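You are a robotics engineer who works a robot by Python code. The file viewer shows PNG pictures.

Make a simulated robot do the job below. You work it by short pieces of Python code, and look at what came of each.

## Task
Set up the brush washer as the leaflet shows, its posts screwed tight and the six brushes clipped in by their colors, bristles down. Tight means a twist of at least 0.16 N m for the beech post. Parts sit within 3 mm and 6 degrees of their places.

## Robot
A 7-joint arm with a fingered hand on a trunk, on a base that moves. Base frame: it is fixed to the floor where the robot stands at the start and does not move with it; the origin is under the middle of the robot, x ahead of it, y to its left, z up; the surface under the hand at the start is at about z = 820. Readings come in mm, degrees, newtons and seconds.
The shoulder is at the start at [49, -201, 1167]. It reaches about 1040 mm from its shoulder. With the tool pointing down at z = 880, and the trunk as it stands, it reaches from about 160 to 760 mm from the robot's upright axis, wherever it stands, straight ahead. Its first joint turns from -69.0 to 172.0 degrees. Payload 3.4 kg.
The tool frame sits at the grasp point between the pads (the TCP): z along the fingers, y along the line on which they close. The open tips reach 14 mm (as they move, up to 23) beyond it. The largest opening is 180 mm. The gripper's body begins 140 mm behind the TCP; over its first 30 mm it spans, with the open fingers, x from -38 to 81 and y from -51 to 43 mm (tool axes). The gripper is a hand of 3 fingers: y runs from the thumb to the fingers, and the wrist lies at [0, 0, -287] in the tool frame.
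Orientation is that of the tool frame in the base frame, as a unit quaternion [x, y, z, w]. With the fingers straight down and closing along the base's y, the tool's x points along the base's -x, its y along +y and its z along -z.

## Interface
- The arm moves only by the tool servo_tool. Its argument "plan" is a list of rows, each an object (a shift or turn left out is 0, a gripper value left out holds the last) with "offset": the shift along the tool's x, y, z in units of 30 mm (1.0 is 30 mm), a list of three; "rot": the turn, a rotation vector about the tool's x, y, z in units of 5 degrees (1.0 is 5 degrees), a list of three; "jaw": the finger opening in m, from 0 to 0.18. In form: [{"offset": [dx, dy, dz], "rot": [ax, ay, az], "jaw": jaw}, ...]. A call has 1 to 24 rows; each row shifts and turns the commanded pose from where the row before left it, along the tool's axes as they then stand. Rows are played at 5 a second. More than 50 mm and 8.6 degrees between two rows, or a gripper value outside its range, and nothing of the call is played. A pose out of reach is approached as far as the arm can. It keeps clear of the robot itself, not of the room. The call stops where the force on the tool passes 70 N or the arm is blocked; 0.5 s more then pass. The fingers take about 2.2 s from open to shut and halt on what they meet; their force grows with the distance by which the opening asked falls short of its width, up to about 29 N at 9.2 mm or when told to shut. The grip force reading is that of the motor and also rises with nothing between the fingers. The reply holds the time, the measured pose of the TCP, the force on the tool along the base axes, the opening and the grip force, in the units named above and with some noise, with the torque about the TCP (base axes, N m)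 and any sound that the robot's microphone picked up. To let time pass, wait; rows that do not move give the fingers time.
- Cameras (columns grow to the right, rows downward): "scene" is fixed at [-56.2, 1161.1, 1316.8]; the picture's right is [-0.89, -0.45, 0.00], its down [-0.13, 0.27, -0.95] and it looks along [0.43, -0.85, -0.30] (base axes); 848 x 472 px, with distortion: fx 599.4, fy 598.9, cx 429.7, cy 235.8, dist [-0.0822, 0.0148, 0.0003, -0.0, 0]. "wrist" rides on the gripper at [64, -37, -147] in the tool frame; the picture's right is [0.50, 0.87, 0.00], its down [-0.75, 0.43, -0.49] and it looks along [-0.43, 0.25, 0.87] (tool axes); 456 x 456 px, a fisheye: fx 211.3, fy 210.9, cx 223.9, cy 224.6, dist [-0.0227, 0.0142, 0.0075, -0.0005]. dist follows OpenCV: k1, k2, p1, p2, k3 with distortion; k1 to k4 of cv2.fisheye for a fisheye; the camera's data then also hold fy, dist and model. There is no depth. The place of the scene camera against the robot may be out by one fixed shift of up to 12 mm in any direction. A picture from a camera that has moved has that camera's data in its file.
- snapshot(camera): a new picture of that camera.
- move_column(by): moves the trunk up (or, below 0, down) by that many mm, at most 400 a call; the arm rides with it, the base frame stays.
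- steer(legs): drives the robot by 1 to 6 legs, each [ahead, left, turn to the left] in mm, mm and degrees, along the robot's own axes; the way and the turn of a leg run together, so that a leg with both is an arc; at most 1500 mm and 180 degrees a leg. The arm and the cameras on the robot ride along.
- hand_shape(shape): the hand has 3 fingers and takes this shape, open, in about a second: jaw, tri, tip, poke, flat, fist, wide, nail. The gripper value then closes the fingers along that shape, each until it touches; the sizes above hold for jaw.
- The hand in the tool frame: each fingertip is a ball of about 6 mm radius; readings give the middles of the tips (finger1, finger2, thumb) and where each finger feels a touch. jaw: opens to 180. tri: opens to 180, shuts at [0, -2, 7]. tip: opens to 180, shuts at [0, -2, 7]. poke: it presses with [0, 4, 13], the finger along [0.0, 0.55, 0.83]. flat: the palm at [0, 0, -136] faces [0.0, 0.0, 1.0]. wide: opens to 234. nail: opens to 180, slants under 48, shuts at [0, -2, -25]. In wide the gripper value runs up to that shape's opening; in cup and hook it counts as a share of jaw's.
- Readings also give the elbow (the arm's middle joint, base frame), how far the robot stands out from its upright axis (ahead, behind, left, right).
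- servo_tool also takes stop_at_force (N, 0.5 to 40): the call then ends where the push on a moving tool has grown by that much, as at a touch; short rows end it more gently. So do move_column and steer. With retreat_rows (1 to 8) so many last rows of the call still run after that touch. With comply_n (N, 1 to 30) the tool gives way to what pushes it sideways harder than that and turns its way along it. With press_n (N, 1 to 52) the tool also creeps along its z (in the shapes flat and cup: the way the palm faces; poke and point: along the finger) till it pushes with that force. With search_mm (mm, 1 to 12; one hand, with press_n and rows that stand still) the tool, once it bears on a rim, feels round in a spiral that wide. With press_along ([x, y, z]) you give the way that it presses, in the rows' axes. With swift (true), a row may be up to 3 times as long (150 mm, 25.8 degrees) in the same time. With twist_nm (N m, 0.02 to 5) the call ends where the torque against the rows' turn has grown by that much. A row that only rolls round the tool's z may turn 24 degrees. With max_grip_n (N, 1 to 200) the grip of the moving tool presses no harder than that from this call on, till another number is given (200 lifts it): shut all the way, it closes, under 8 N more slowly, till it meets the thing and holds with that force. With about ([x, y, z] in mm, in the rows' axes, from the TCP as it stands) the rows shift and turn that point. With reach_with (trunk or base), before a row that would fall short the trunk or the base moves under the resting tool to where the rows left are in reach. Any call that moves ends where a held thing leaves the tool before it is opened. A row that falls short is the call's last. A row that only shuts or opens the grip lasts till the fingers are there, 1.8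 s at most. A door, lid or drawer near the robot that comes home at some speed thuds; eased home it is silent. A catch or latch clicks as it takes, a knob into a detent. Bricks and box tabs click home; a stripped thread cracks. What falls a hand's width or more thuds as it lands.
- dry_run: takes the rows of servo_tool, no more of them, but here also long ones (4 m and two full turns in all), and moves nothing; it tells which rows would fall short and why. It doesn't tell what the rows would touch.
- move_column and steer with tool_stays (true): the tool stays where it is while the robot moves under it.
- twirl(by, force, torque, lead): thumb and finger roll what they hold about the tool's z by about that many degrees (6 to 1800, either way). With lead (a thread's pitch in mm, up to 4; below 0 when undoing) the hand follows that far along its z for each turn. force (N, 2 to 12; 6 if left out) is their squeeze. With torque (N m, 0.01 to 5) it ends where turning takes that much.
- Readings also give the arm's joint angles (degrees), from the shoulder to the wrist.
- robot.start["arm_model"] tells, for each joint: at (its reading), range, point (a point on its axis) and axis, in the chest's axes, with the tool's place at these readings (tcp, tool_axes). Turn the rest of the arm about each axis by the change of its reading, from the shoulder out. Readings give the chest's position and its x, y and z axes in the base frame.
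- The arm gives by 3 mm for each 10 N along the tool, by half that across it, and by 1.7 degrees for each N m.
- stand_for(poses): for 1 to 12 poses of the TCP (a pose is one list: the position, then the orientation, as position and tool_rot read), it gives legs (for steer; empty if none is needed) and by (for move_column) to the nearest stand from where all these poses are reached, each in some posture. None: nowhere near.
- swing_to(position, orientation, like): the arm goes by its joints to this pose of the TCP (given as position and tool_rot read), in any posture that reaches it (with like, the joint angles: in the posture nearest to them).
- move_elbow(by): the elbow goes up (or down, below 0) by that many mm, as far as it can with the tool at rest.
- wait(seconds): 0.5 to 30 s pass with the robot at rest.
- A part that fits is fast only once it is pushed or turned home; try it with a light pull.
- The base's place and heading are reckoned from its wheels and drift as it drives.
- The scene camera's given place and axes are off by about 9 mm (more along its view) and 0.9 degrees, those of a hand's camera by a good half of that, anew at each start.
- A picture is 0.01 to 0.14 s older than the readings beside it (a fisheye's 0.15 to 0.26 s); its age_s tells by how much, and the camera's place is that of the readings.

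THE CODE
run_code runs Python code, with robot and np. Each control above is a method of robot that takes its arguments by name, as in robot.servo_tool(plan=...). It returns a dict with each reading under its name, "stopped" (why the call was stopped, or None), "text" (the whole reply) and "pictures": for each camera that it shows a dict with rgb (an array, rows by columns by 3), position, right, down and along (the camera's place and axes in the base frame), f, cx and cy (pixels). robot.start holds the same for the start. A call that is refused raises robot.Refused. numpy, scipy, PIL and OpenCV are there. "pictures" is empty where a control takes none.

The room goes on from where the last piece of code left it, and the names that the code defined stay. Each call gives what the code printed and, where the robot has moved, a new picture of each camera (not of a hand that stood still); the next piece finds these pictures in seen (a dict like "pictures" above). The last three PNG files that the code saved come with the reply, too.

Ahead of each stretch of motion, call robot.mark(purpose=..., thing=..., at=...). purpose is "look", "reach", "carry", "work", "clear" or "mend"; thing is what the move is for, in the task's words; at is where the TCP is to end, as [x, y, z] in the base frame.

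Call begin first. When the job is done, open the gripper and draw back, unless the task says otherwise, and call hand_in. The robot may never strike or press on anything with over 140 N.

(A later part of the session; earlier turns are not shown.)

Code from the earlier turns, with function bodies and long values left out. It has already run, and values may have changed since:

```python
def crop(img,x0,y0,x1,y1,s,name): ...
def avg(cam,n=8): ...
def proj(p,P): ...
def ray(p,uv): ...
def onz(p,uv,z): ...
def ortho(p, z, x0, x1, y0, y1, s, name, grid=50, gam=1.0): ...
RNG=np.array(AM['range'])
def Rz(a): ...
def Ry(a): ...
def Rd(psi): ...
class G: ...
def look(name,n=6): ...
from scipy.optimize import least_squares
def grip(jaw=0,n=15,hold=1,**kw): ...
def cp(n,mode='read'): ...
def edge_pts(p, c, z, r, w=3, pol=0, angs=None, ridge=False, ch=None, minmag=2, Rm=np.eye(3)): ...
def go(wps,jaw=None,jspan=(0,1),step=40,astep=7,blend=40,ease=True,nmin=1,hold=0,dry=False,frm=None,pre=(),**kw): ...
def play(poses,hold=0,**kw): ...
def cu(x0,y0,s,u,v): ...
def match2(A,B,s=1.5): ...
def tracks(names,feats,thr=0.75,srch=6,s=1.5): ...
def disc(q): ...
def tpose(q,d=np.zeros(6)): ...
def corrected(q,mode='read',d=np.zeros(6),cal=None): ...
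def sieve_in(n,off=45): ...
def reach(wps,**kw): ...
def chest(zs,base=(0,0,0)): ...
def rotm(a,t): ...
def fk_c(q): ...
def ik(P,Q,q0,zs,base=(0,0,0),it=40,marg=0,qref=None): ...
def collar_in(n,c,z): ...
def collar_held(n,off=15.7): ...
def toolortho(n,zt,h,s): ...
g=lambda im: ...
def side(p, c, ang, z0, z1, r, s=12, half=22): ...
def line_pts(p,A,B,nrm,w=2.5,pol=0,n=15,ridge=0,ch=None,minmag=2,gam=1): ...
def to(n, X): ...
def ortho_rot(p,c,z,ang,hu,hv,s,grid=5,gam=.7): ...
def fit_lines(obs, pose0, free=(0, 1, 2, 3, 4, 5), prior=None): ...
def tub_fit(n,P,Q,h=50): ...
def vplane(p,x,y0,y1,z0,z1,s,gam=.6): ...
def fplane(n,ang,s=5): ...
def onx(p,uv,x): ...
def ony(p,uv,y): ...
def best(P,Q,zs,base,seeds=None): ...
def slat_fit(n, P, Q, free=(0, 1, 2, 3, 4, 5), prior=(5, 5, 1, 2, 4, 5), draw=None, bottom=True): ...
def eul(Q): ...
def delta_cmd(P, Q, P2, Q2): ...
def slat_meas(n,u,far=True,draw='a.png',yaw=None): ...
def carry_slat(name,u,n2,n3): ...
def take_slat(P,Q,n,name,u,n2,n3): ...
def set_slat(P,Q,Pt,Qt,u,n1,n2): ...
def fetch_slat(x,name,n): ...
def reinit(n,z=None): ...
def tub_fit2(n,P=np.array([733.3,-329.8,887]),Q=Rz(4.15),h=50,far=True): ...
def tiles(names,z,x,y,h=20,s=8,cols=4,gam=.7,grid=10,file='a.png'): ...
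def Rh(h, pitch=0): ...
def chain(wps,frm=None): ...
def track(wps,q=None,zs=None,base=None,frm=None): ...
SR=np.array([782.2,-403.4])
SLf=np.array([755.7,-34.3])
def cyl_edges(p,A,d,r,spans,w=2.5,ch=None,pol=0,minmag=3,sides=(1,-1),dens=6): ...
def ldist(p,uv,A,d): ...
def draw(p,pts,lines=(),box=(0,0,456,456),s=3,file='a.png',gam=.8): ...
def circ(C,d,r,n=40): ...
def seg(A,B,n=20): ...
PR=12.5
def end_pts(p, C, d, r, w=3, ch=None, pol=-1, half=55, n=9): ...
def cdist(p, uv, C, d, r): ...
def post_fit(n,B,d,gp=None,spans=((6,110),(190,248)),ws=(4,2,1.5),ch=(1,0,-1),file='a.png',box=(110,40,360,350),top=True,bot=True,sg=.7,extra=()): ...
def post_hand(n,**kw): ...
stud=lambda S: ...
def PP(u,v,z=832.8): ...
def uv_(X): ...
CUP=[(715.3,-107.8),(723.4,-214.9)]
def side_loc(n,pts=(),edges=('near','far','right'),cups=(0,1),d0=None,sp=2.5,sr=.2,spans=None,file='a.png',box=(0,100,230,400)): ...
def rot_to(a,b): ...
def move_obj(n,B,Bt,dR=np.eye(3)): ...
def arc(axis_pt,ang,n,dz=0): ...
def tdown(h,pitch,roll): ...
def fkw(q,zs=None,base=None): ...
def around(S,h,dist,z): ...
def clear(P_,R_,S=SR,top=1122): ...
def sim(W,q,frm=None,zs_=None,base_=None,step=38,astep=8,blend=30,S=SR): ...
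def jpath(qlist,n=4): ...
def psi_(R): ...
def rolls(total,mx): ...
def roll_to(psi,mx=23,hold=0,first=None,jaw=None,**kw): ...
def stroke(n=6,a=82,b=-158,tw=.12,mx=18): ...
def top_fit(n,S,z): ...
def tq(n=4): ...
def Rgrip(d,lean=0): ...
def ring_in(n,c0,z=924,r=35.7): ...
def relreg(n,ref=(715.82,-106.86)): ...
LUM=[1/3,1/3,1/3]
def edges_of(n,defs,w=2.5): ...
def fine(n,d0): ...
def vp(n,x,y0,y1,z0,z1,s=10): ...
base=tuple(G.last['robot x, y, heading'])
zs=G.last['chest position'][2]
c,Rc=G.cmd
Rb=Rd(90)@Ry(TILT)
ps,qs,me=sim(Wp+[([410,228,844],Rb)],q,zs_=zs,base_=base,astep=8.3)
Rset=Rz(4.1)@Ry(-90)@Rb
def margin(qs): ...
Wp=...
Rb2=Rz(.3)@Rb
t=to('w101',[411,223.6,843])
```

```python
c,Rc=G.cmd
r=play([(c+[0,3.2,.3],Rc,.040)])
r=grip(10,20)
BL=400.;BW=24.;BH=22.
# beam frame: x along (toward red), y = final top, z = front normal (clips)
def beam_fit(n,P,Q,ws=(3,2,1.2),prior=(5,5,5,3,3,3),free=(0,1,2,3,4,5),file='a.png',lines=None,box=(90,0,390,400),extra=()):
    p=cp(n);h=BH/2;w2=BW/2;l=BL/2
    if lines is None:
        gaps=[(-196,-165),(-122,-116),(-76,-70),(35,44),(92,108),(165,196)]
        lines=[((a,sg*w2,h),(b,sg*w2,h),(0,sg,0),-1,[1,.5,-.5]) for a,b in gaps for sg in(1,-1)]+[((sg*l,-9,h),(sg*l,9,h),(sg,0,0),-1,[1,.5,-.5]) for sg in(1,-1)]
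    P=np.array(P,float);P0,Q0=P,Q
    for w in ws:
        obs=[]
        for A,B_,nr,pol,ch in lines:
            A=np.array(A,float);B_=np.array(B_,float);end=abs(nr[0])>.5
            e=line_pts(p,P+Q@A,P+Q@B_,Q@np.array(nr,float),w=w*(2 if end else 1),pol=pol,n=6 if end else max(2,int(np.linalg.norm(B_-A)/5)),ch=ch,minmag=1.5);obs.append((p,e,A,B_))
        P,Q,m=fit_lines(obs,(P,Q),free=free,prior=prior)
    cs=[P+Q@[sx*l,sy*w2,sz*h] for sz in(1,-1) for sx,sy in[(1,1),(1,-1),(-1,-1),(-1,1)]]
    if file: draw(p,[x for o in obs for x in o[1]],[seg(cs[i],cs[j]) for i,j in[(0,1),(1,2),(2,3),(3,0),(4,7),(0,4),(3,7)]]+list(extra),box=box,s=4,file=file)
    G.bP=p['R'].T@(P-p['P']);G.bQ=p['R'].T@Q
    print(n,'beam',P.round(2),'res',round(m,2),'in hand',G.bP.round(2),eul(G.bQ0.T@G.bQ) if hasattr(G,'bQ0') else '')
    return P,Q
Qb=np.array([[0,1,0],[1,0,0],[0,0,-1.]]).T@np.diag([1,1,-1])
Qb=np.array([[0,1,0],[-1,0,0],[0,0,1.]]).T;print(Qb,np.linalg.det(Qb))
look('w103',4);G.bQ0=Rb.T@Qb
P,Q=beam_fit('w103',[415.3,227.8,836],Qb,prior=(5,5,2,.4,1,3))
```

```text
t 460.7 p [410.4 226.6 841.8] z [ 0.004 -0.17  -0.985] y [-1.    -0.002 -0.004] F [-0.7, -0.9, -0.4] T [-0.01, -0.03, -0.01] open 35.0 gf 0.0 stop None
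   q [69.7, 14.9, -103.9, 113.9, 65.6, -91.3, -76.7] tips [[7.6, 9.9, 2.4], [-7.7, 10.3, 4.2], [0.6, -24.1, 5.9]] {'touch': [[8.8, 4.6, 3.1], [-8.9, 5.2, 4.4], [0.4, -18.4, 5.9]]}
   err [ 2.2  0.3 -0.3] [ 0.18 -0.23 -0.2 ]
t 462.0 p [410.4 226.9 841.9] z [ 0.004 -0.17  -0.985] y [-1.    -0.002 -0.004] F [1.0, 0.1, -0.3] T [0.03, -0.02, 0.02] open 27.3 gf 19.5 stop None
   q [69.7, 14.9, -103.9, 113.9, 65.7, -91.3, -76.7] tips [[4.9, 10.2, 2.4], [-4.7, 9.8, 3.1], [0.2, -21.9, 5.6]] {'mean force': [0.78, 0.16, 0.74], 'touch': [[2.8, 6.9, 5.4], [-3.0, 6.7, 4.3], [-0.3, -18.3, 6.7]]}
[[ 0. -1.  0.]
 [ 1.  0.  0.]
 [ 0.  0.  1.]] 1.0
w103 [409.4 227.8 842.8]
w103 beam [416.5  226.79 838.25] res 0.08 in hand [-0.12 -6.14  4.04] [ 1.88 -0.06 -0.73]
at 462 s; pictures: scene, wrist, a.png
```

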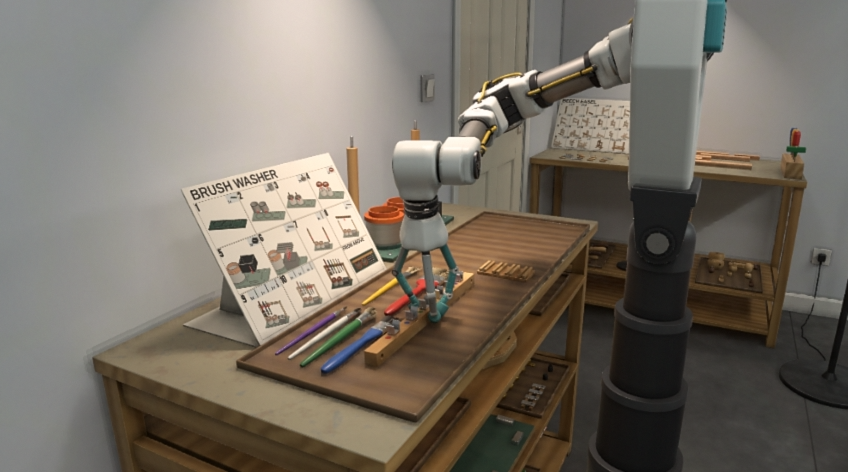

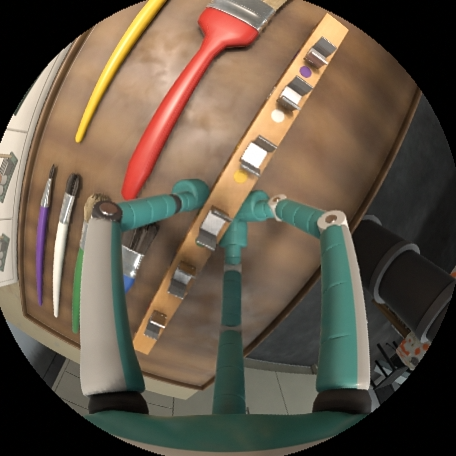

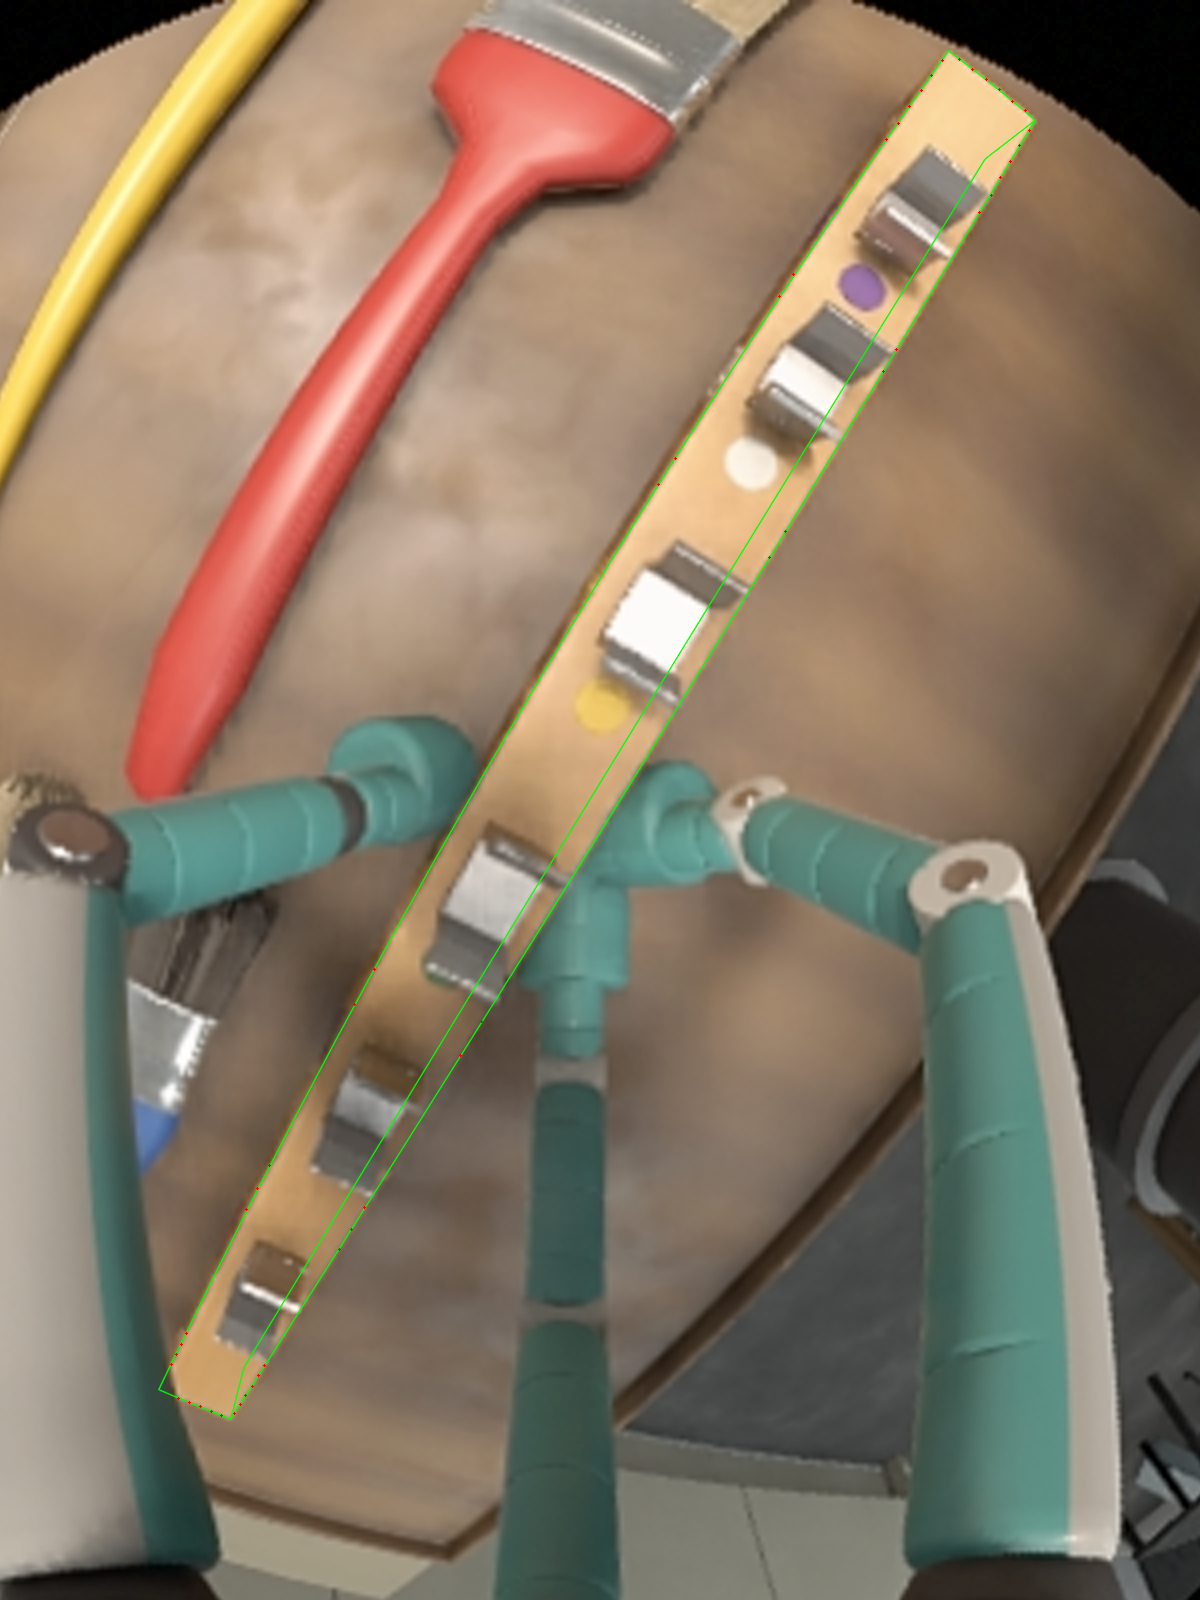

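```python
def beam_hand(n,**kw):
    p=cp(n);return beam_fit(n,p['P']+p['R']@G.bP,p['R']@G.bQ,**kw)
c,Rc=G.cmd
robot.mark(purpose='carry',thing='beam',at=[762,-227,1099])
r=go([(c+[2,-2,52],Rc)],step=16)
look('w104',3);P,Q=beam_hand('w104',ws=(5,3,1.5))
```

```text
t 463.5 p [413.1 226.  894.5] z [ 0.003 -0.169 -0.986] y [-1.    -0.002 -0.003] F [0.0, -0.7, -1.8] T [-0.01, -0.02, 0.01] open 27.3 gf 19.4 stop None
   q [73.4, 15.8, -99.8, 118.1, 70.9, -95.1, -75.6] tips [[4.9, 10.2, 2.4], [-4.7, 9.8, 3.1], [0.2, -21.9, 5.6]] {'touch': [[2.9, 7.4, 4.7], [-2.5, 7.2, 3.5], [0.4, -17.5, 6.5]]}
   err [2.9 1.7 0.4] [ 0.26 -0.15 -0.21]
w104 [411.6 225.6 895.7]
w104 beam [419.49 221.56 893.25] res 0.15 in hand [ 3.9  -6.71  2.43] [ 0.06 -0.06 -0.46]
at 463 s; pictures: scene, wrist, a.png
```

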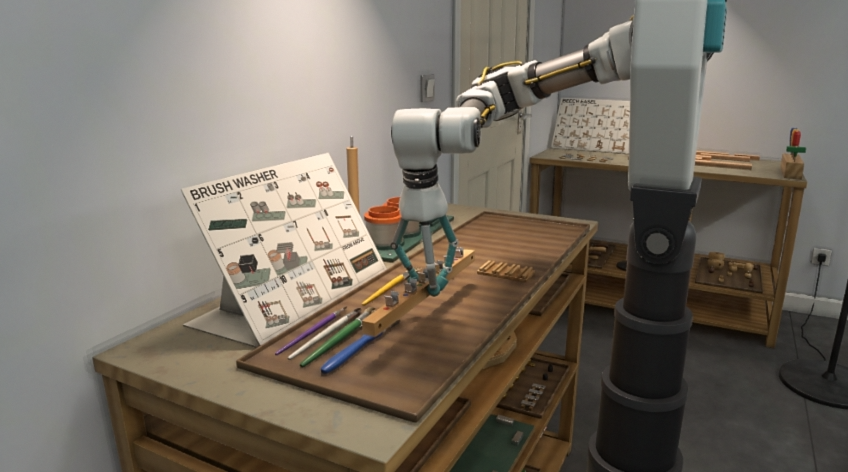

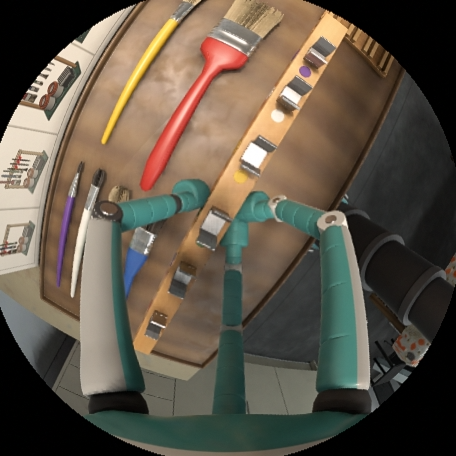

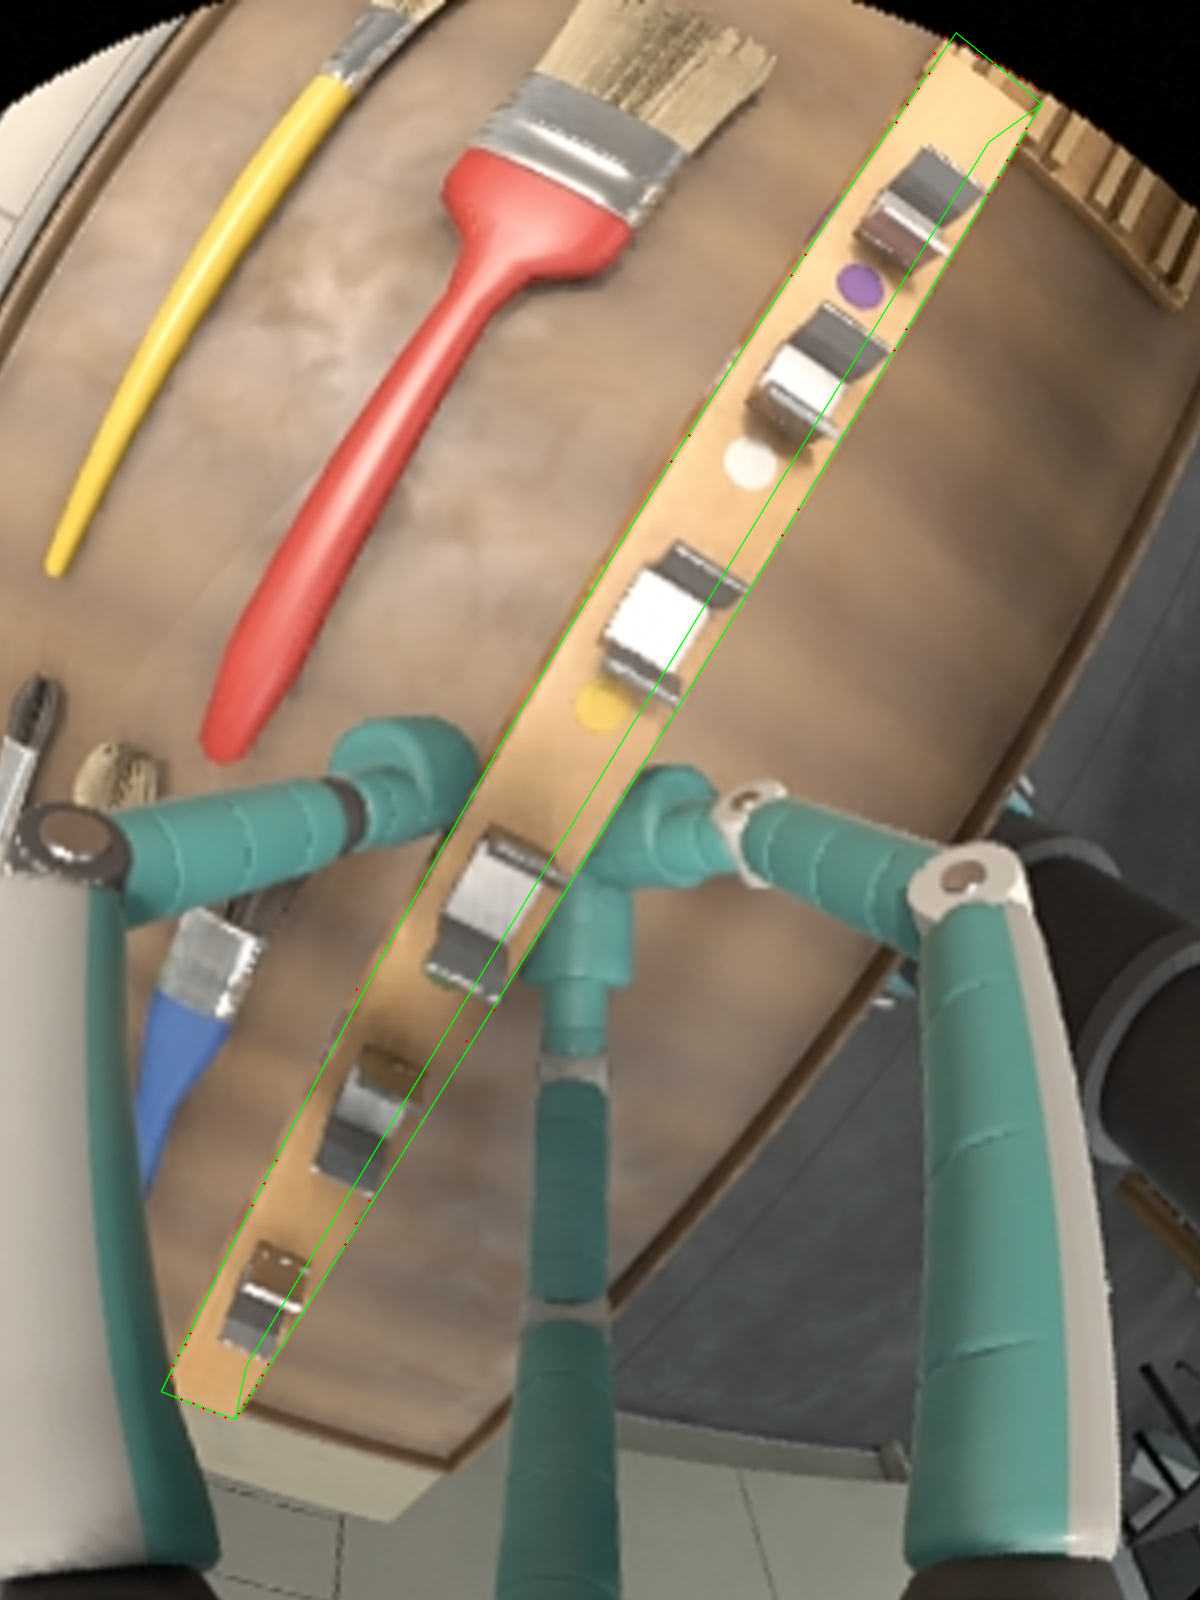

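```python
P,Q=beam_fit('w103',[416.5,226.8,838.2],Qb,prior=(5,5,2,.4,1,3),file=None)
Qf=Rz(4.13)@np.array([[0,1,0],[0,0,-1],[-1,0,0.]]).T;print(np.linalg.det(Qf))
bQ=G.bQ0@Rz(-.5);Rset=Qf@bQ.T
OFF=np.array([3,7,0.]);T=np.r_[(SR+SLf)/2,1146]-Rset@G.bP-OFF;print(T)
Wc=[([490,0,995],Rb),([630,-200,1100],Rz(3)@Ry(-35)@Rb),(T+[-30,-2,8],Rset),(T,Rset)]
base=tuple(G.last['robot x, y, heading']);zs=G.last['chest position'][2];q=np.array(G.last['joint angles'])
ps2,qs2,me=sim(Wc,q,zs_=zs,base_=base,astep=5.5,step=34);print(round(me,1),len(ps2),margin(qs2),qs2[-1].round())
if reach(Wc+[(T-[0,0,48],None)]):
    r=go(Wc,step=34,astep=5.5,blend=30,hold=1)
    look('w105',8);S5=avg('scene',12)
    crop(G.pics['w105']['rgb'],0,0,456,456,3,'a.png');crop(S5['rgb'],320,85,480,185,9,'b.png')
```

```text
w103 beam [416.61 226.99 838.33] res 0.09 in hand [-0.3  -6.25  3.93] [ 1.38 -0.03 -0.72]
0.9999999999999998
[ 762.01387221 -225.79867911 1139.74294357]
0.3 28 [84. 39. 47. 15. 85. 20. 50.] [ 60.  69. -90.  95. -47. -43. -49.]
t 470.8 p [ 759.8 -226.1 1141.6] z [ 0.993 -0.115 -0.   ] y [-0.002 -0.009 -1.   ] F [0.5, -0.3, -2.3] T [0.01, 0.02, -0.04] open 27.0 gf 20.1 stop None
   q [57.4, 70.2, -85.3, 98.3, -44.4, -43.7, -53.9] tips [[4.5, 10.0, 3.2], [-4.7, 9.8, 3.1], [0.2, -21.9, 5.6]] {'touch': [[1.9, 7.2, 3.6], [-2.2, 6.5, 3.5], [-0.1, -17.2, 5.3]]}
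   err [-2.2 -0.3  1.9] [-0.01  0.12 -0.72]
w105 [ 759.8 -227.6 1140.9]
at 471 s; pictures: scene, wrist, a.png, b.png
```

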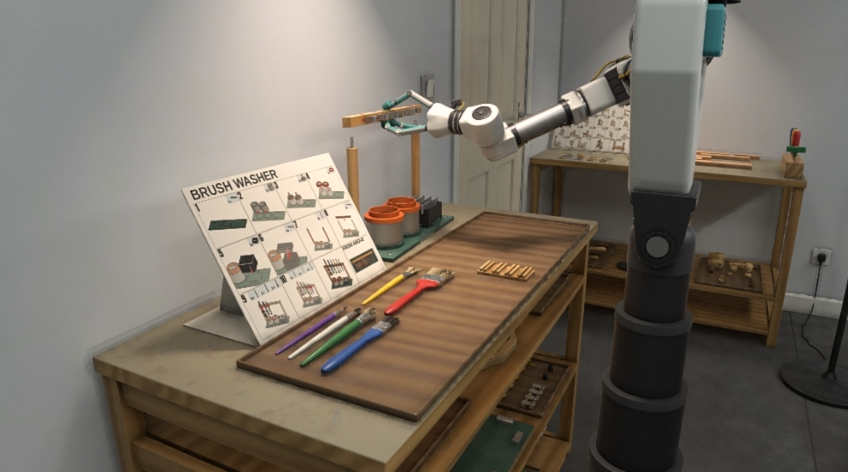

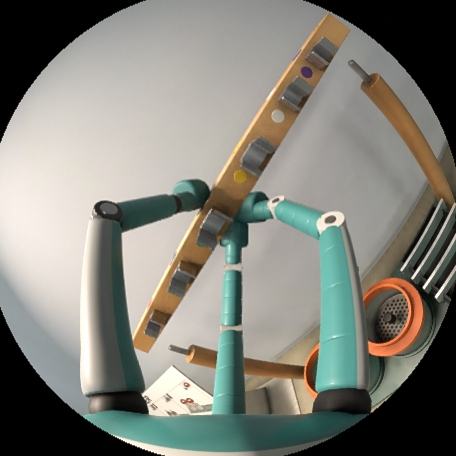

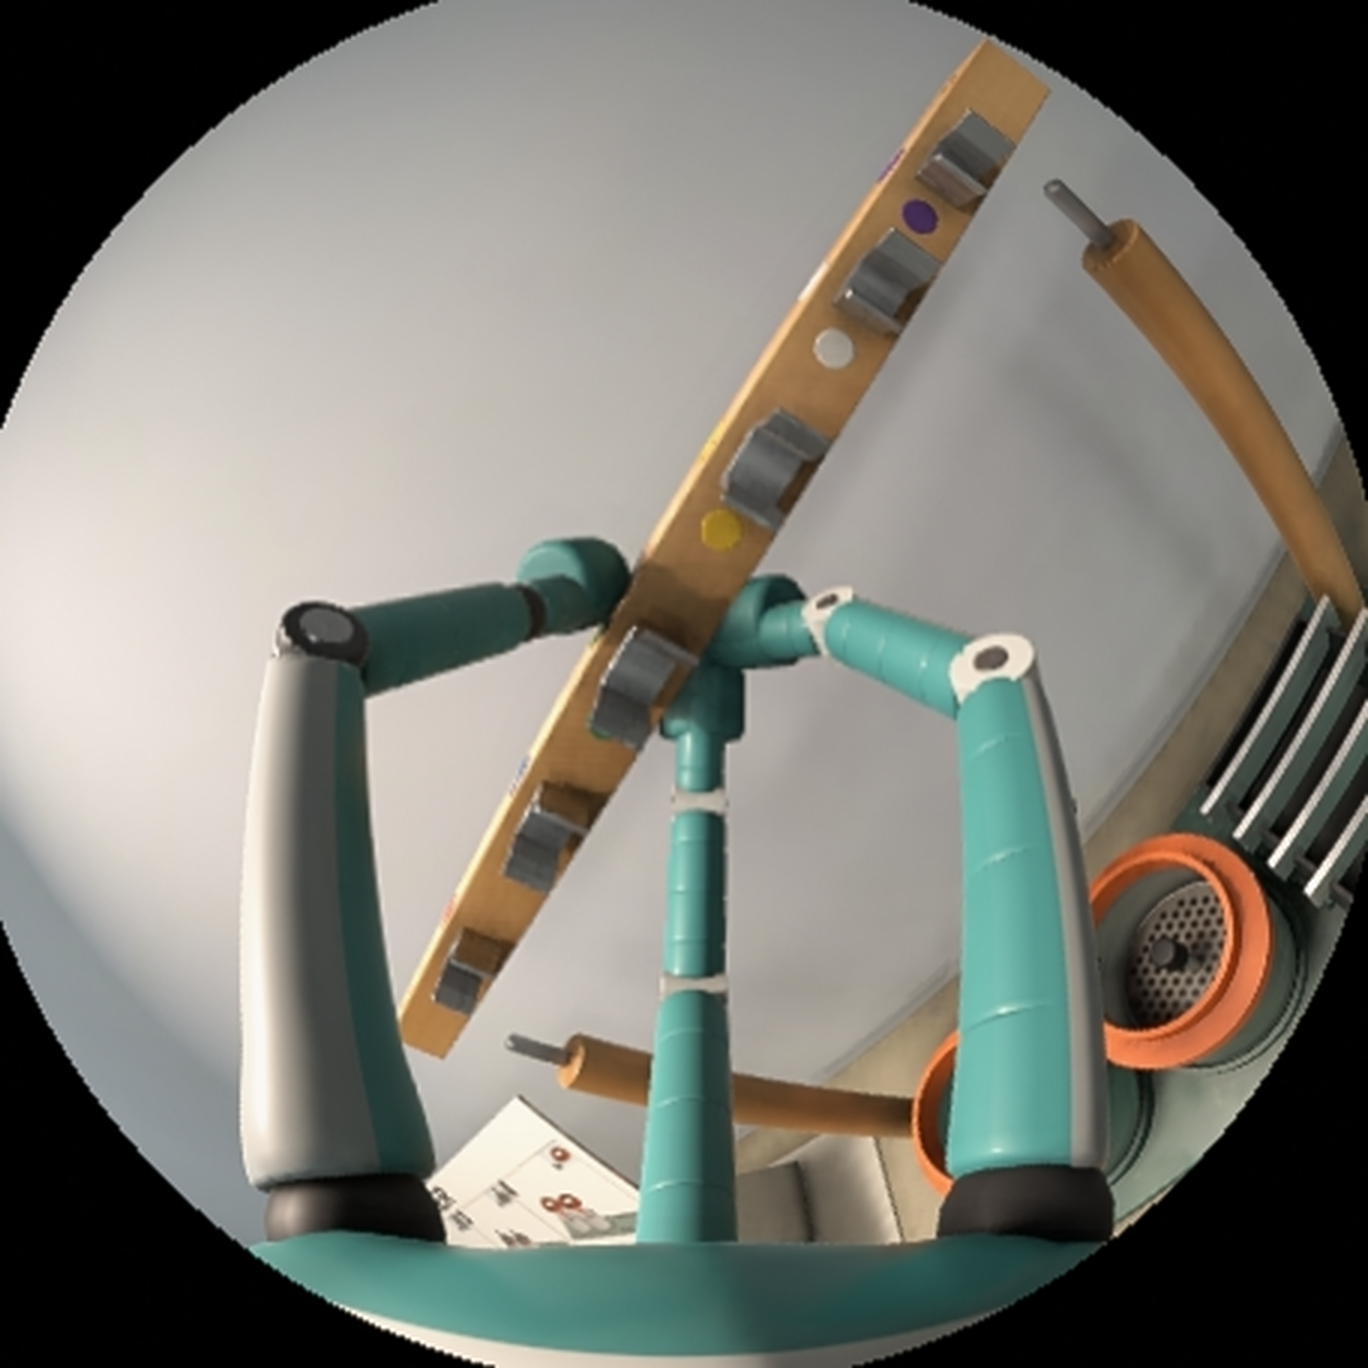

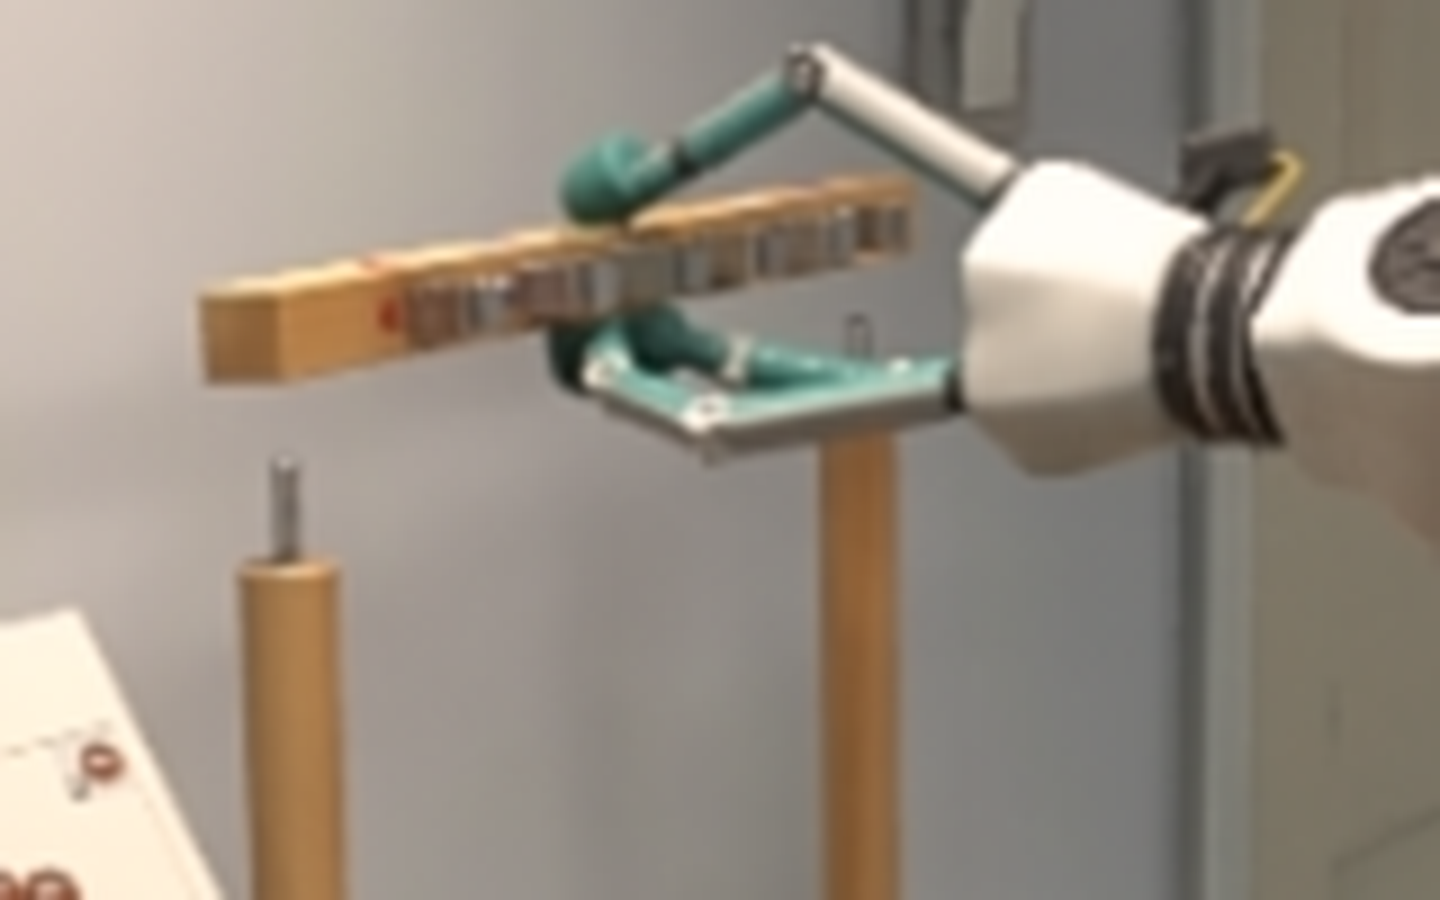

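```python
ZT=1086.8;ZP=ZT+27
def posts_loc(n,d0,vis,sp=3,sr=.3,ws=(6,3,1.5),cups=(1,),file='a.png',extra=(),prior=None):
    G.D[n]=np.array(d0,float);pr=np.array(d0 if prior is None else prior,float);Z=np.array([0,0,1.])
    for w in ws:
        q=cp(n);E=[];Cc=[];C=[];Tp=[]
        for S,v in zip((SLf,SR),vis):
            if v is None: continue
            A=np.r_[S,0]
            E+=[(x,A,PR+.1) for x in cyl_edges(q,A,Z,PR,v['post'],w=w,ch=[1,0,-1],pol=-1,dens=10)]
            if v.get('pin'): E+=[(x,A,3.55) for x in cyl_edges(q,A,Z,3.5,v['pin'],w=min(w,3),ch=LUM,pol=1,dens=3,minmag=2)]
        for k in cups: C+=[(x,k) for x in edge_pts(q,CUP[k],924,35.6,w=w,pol=1,ch=[1,1,0],angs=np.arange(0,360,10),minmag=5)]
        for S,v in zip((SLf,SR),vis):
            if v is None or not v.get('top',True): continue
            # far half of the top face's outline, against the wall
            cam=q['position'][:2]-S;a0=np.arctan2(cam[1],cam[0])
            for a in a0+np.pi+np.radians([-62,-50,-38,38,50,62]):
                e=np.array([np.cos(a),np.sin(a),0]);X=np.r_[S,ZT]+PR*e;t=np.cross(Z,e);nr=np.cross(X-q['position'],t);nr/=np.linalg.norm(nr);nr*=np.sign(nr[2])
                Tp+=[(x,X,t) for x in line_pts(q,X-.01*t,X+.01*t,nr,w=w,pol=-1,n=1,ch=[1,0,-1],minmag=2)]
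        def res(d,raw=False):
            c=corrected(G.pics[n],'read',d);r=[(ldist(c,x,A,Z)-rr)*211/np.linalg.norm(np.r_[A[:2],1050]-c['position']) for x,A,rr in E]
            r+=[(np.linalg.norm(onz(c,x,924)[:2]-CUP[k])-35.6)*.6 for x,k in C]
            for x,X,t in Tp:
                nn=np.cross(X-c['position'],t);r.append(ray(c,x)@nn/np.linalg.norm(nn)*211)
            r=np.array(r)
            if raw: return r
            r=r/.25;return np.r_[np.sign(r)*np.sqrt(np.log1p(r*r))*.6,(d[:3]-pr[:3])/sp,(d[3:]-pr[3:])/sr]
        s=least_squares(res,G.D[n]);G.D[n]=s.x
    print(n,'D',s.x.round(2),len(E),len(C),len(Tp),'med',np.median(abs(res(s.x,True))).round(2))
    G.pts=[e[0] for e in E+C+Tp];G.lns=[circ(np.r_[S,z],Z,r) for S in(SLf,SR) for z,r in[(ZT,PR),(ZP,2.2)]]+[circ(np.r_[c,924],Z,35.6) for c in CUP]
    if file: draw(cp(n),G.pts,G.lns+list(extra),s=3,file=file)
VIS=[{'post':[(1035,1080),(935,985)],'pin':[(1095,1110)]},{'post':[(915,1080)],'pin':[(1095,1110)]}]
posts_loc('w105',[3,7,0,0,0,0],VIS)
WCH=[1,0,-1]
def beam_lines(gaps=[(-196,-165),(-124,-116),(-76,-68),(35,44),(92,108),(165,196)]):
    h=BH/2;w2=BW/2;l=BL/2
    L=[((a,w2,h),(b,w2,h),(0,1,0),-1,WCH) for a,b in gaps]+[((a,-w2,-h),(b,-w2,-h),(0,-1,0),-1,WCH) for a,b in [(-190,-150),(-80,-62),(40,60),(95,125),(160,180)]]
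    L+=[((sg*l,-9,h),(sg*l,9,h),(sg,0,0),-1,WCH) for sg in(1,-1)];return L
P,Q=beam_hand('w105',lines=beam_lines(),file='b.png',box=(110,0,400,390),extra=G.lns,prior=(3,3,3,1.5,3,3))
def holes(P,Q): return [P+Q@[sg*185,12,0] for sg in(1,-1)]
print([ (h-np.r_[S,ZP]).round(2) for h,S in zip(holes(P,Q),(SLf,SR))],eul(Qf.T@Q))
```

```text
w105 D [1.58 6.72 1.04 0.03 0.1  0.29] 67 29 12 med 0.17
w105 beam [ 764.07 -210.48 1148.47] res 0.19 in hand [-9.79 -5.86  1.48] [ 6.61  2.8  -0.23]
[array([ 3.92,  8.72, 22.01]), array([-16.5 ,   7.87,  23.5 ])] [6.76 3.19 0.23]
at 471 s; pictures: a.png, b.png
```

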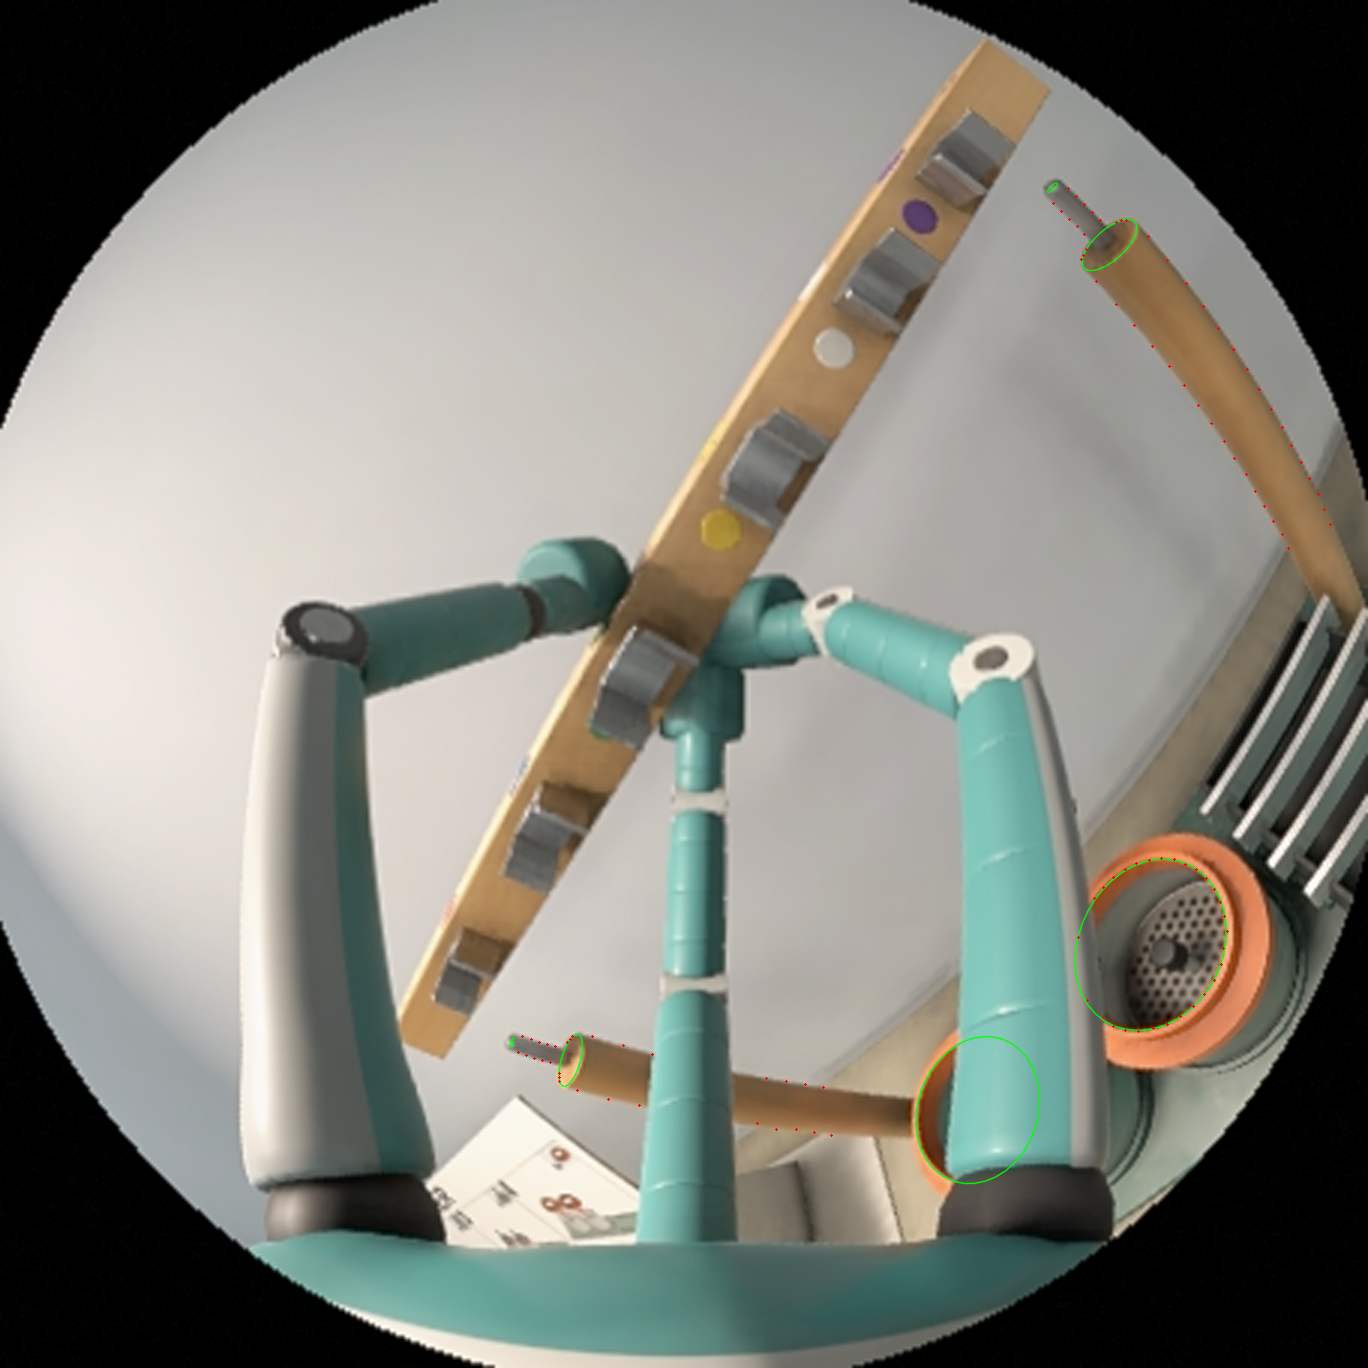

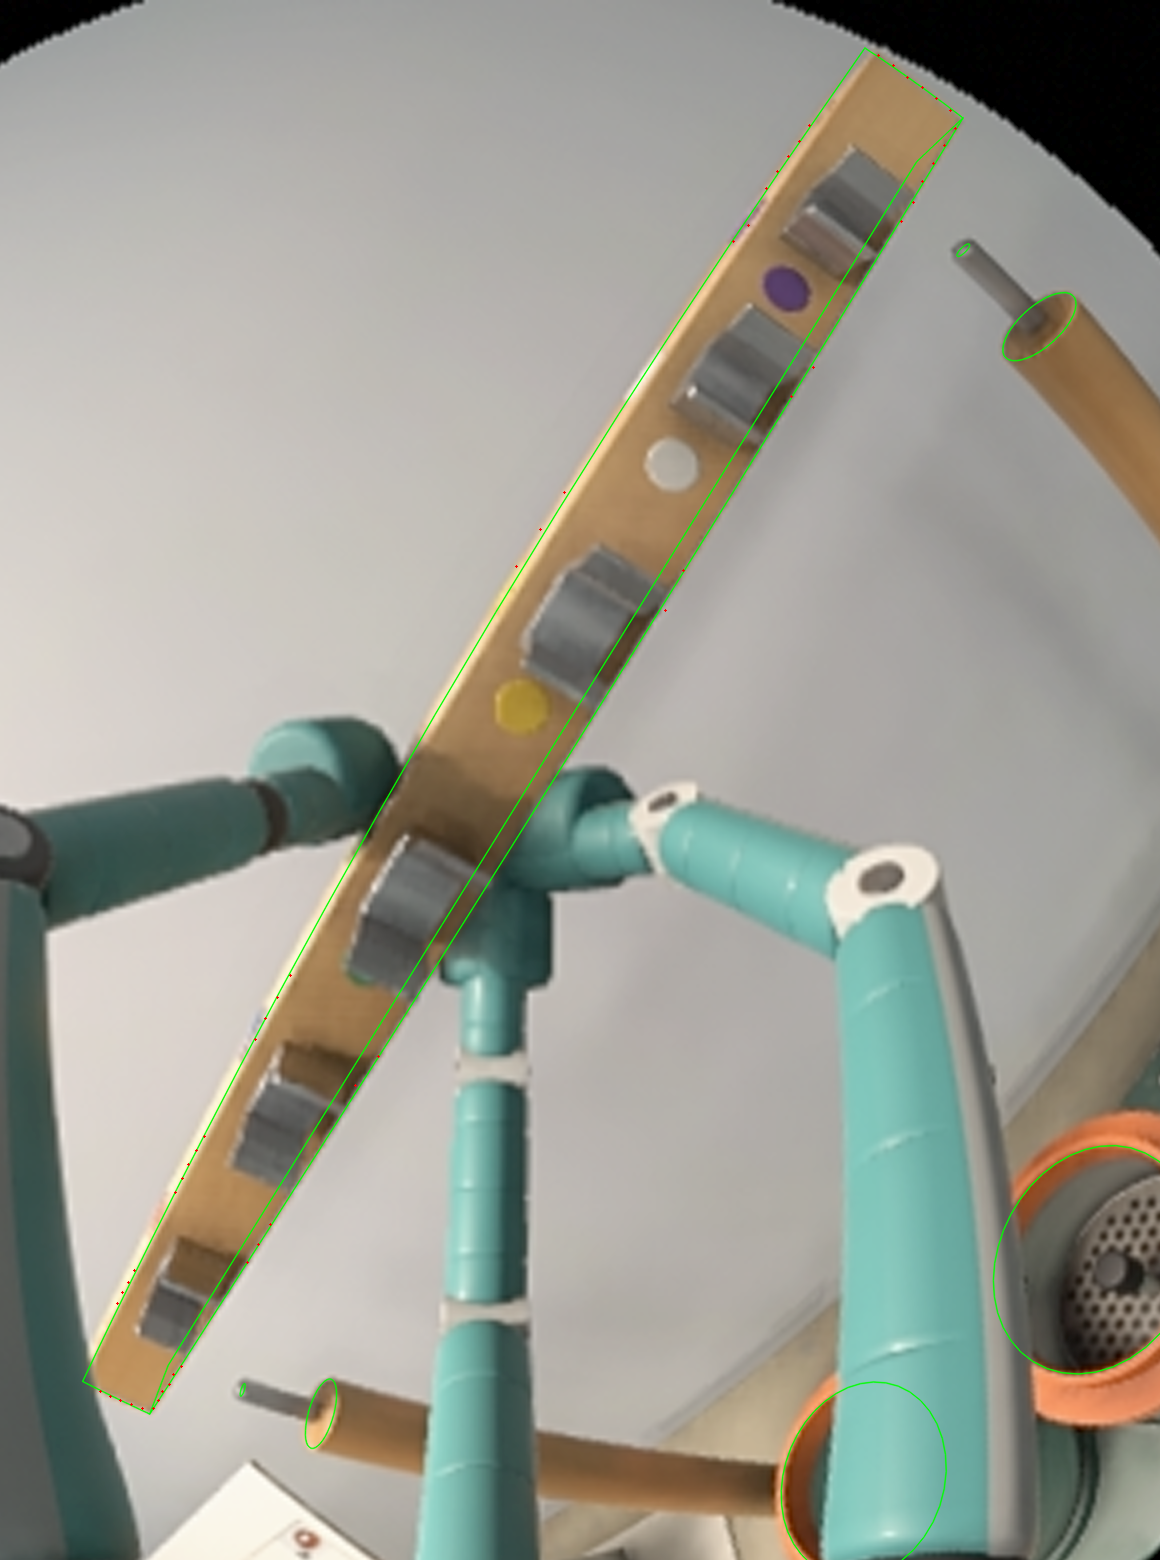

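```python
DOT={'yellow':(-31,[0,0,1],1),'white':(-84,[0,0,1],-1),'purple':(-130,[0,1,0],1)}
def dot_px(p,P,Q,u,ch,pol,w=2.5):
    C=P+Q@[u,0,BH/2];X=[]
    img=p['rgb'].astype(np.float32)@np.array(ch,np.float32)
    for it in range(2):
        X=[]
        for a in np.radians(np.arange(0,360,15)):
            e=Q@[np.cos(a),np.sin(a),0];t=Q@[-np.sin(a),np.cos(a),0]
            for x in line_pts(p,C+e*4.8-t*.01,C+e*4.8+t*.01,e,w=w if it==0 else 1.2,pol=pol,n=1,ch=ch,minmag=2):
                rr=ray(p,x);Y=p['position']+rr*((C-p['position'])@Q[:,2])/(rr@Q[:,2]);X.append((Q.T@(Y-C))[:2])
        X=np.array(X);s=least_squares(lambda v:np.hypot(*(X-v[:2]).T)-v[2],[0,0,4.8],loss='soft_l1',f_scale=.2);C=C+Q@[s.x[0],s.x[1],0]
    return proj(p,C),Q.T@(C-P),s.x[2],len(X)
for n,P0 in[('w101',[417.2,224.1,836]),('w102',[415.3,227.8,836]),('w103',[416.5,226.8,838])]:
    P,Q=beam_fit(n,P0,Qb,free=(0,1,2,5),prior=(5,5,3,.1,.1,3),file=None)
    print([(k,dot_px(cp(n),P,Q,*v)[1].round(2),round(dot_px(cp(n),P,Q,*v)[2],2)) for k,v in DOT.items()])
P,Q=beam_fit('w103',[416.5,226.8,838],Qb,free=(0,1,2,5),prior=(5,5,3,.1,.1,3),file=None)
```

```text
w101 beam [416.64 224.18 834.94] res 0.06 in hand [-7.32 -3.57 66.06] [ 0.26 -0.06  0.19]
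[('yellow', array([-29.89,   0.12,  11.  ]), np.float64(5.52)), ('white', array([-8.273e+01,  3.000e-02,  1.100e+01]), np.float64(4.61)), ('purple', array([-1.2896e+02,  1.1000e-01,  1.1000e+01]), np.float64(4.94))]
w102 beam [415.11 227.66 836.22] res 0.1 in hand [-5.15 -5.9   7.21] [ 0.13  0.22 -0.4 ]
[('yellow', array([-31.96,   0.21,  11.  ]), np.float64(5.57)), ('white', array([-8.427e+01,  7.000e-02,  1.100e+01]), np.float64(4.71)), ('purple', array([-1.2973e+02,  1.2000e-01,  1.1000e+01]), np.float64(4.9))]
w103 beam [416.83 227.98 838.44] res 0.09 in hand [-1.26 -6.48  3.65] [ 0.22  0.21 -0.67]
[('yellow', array([-31.43,   0.16,  11.  ]), np.float64(5.58)), ('white', array([-8.405e+01,  8.000e-02,  1.100e+01]), np.float64(4.8)), ('purple', array([-1.2962e+02, -1.0000e-02,  1.1000e+01]), np.float64(4.94))]
w103 beam [416.83 227.98 838.44] res 0.09 in hand [-1.26 -6.48  3.65] [ 0.22  0.21 -0.67]
at 471 s; pictures: none, as the robot has not moved
```

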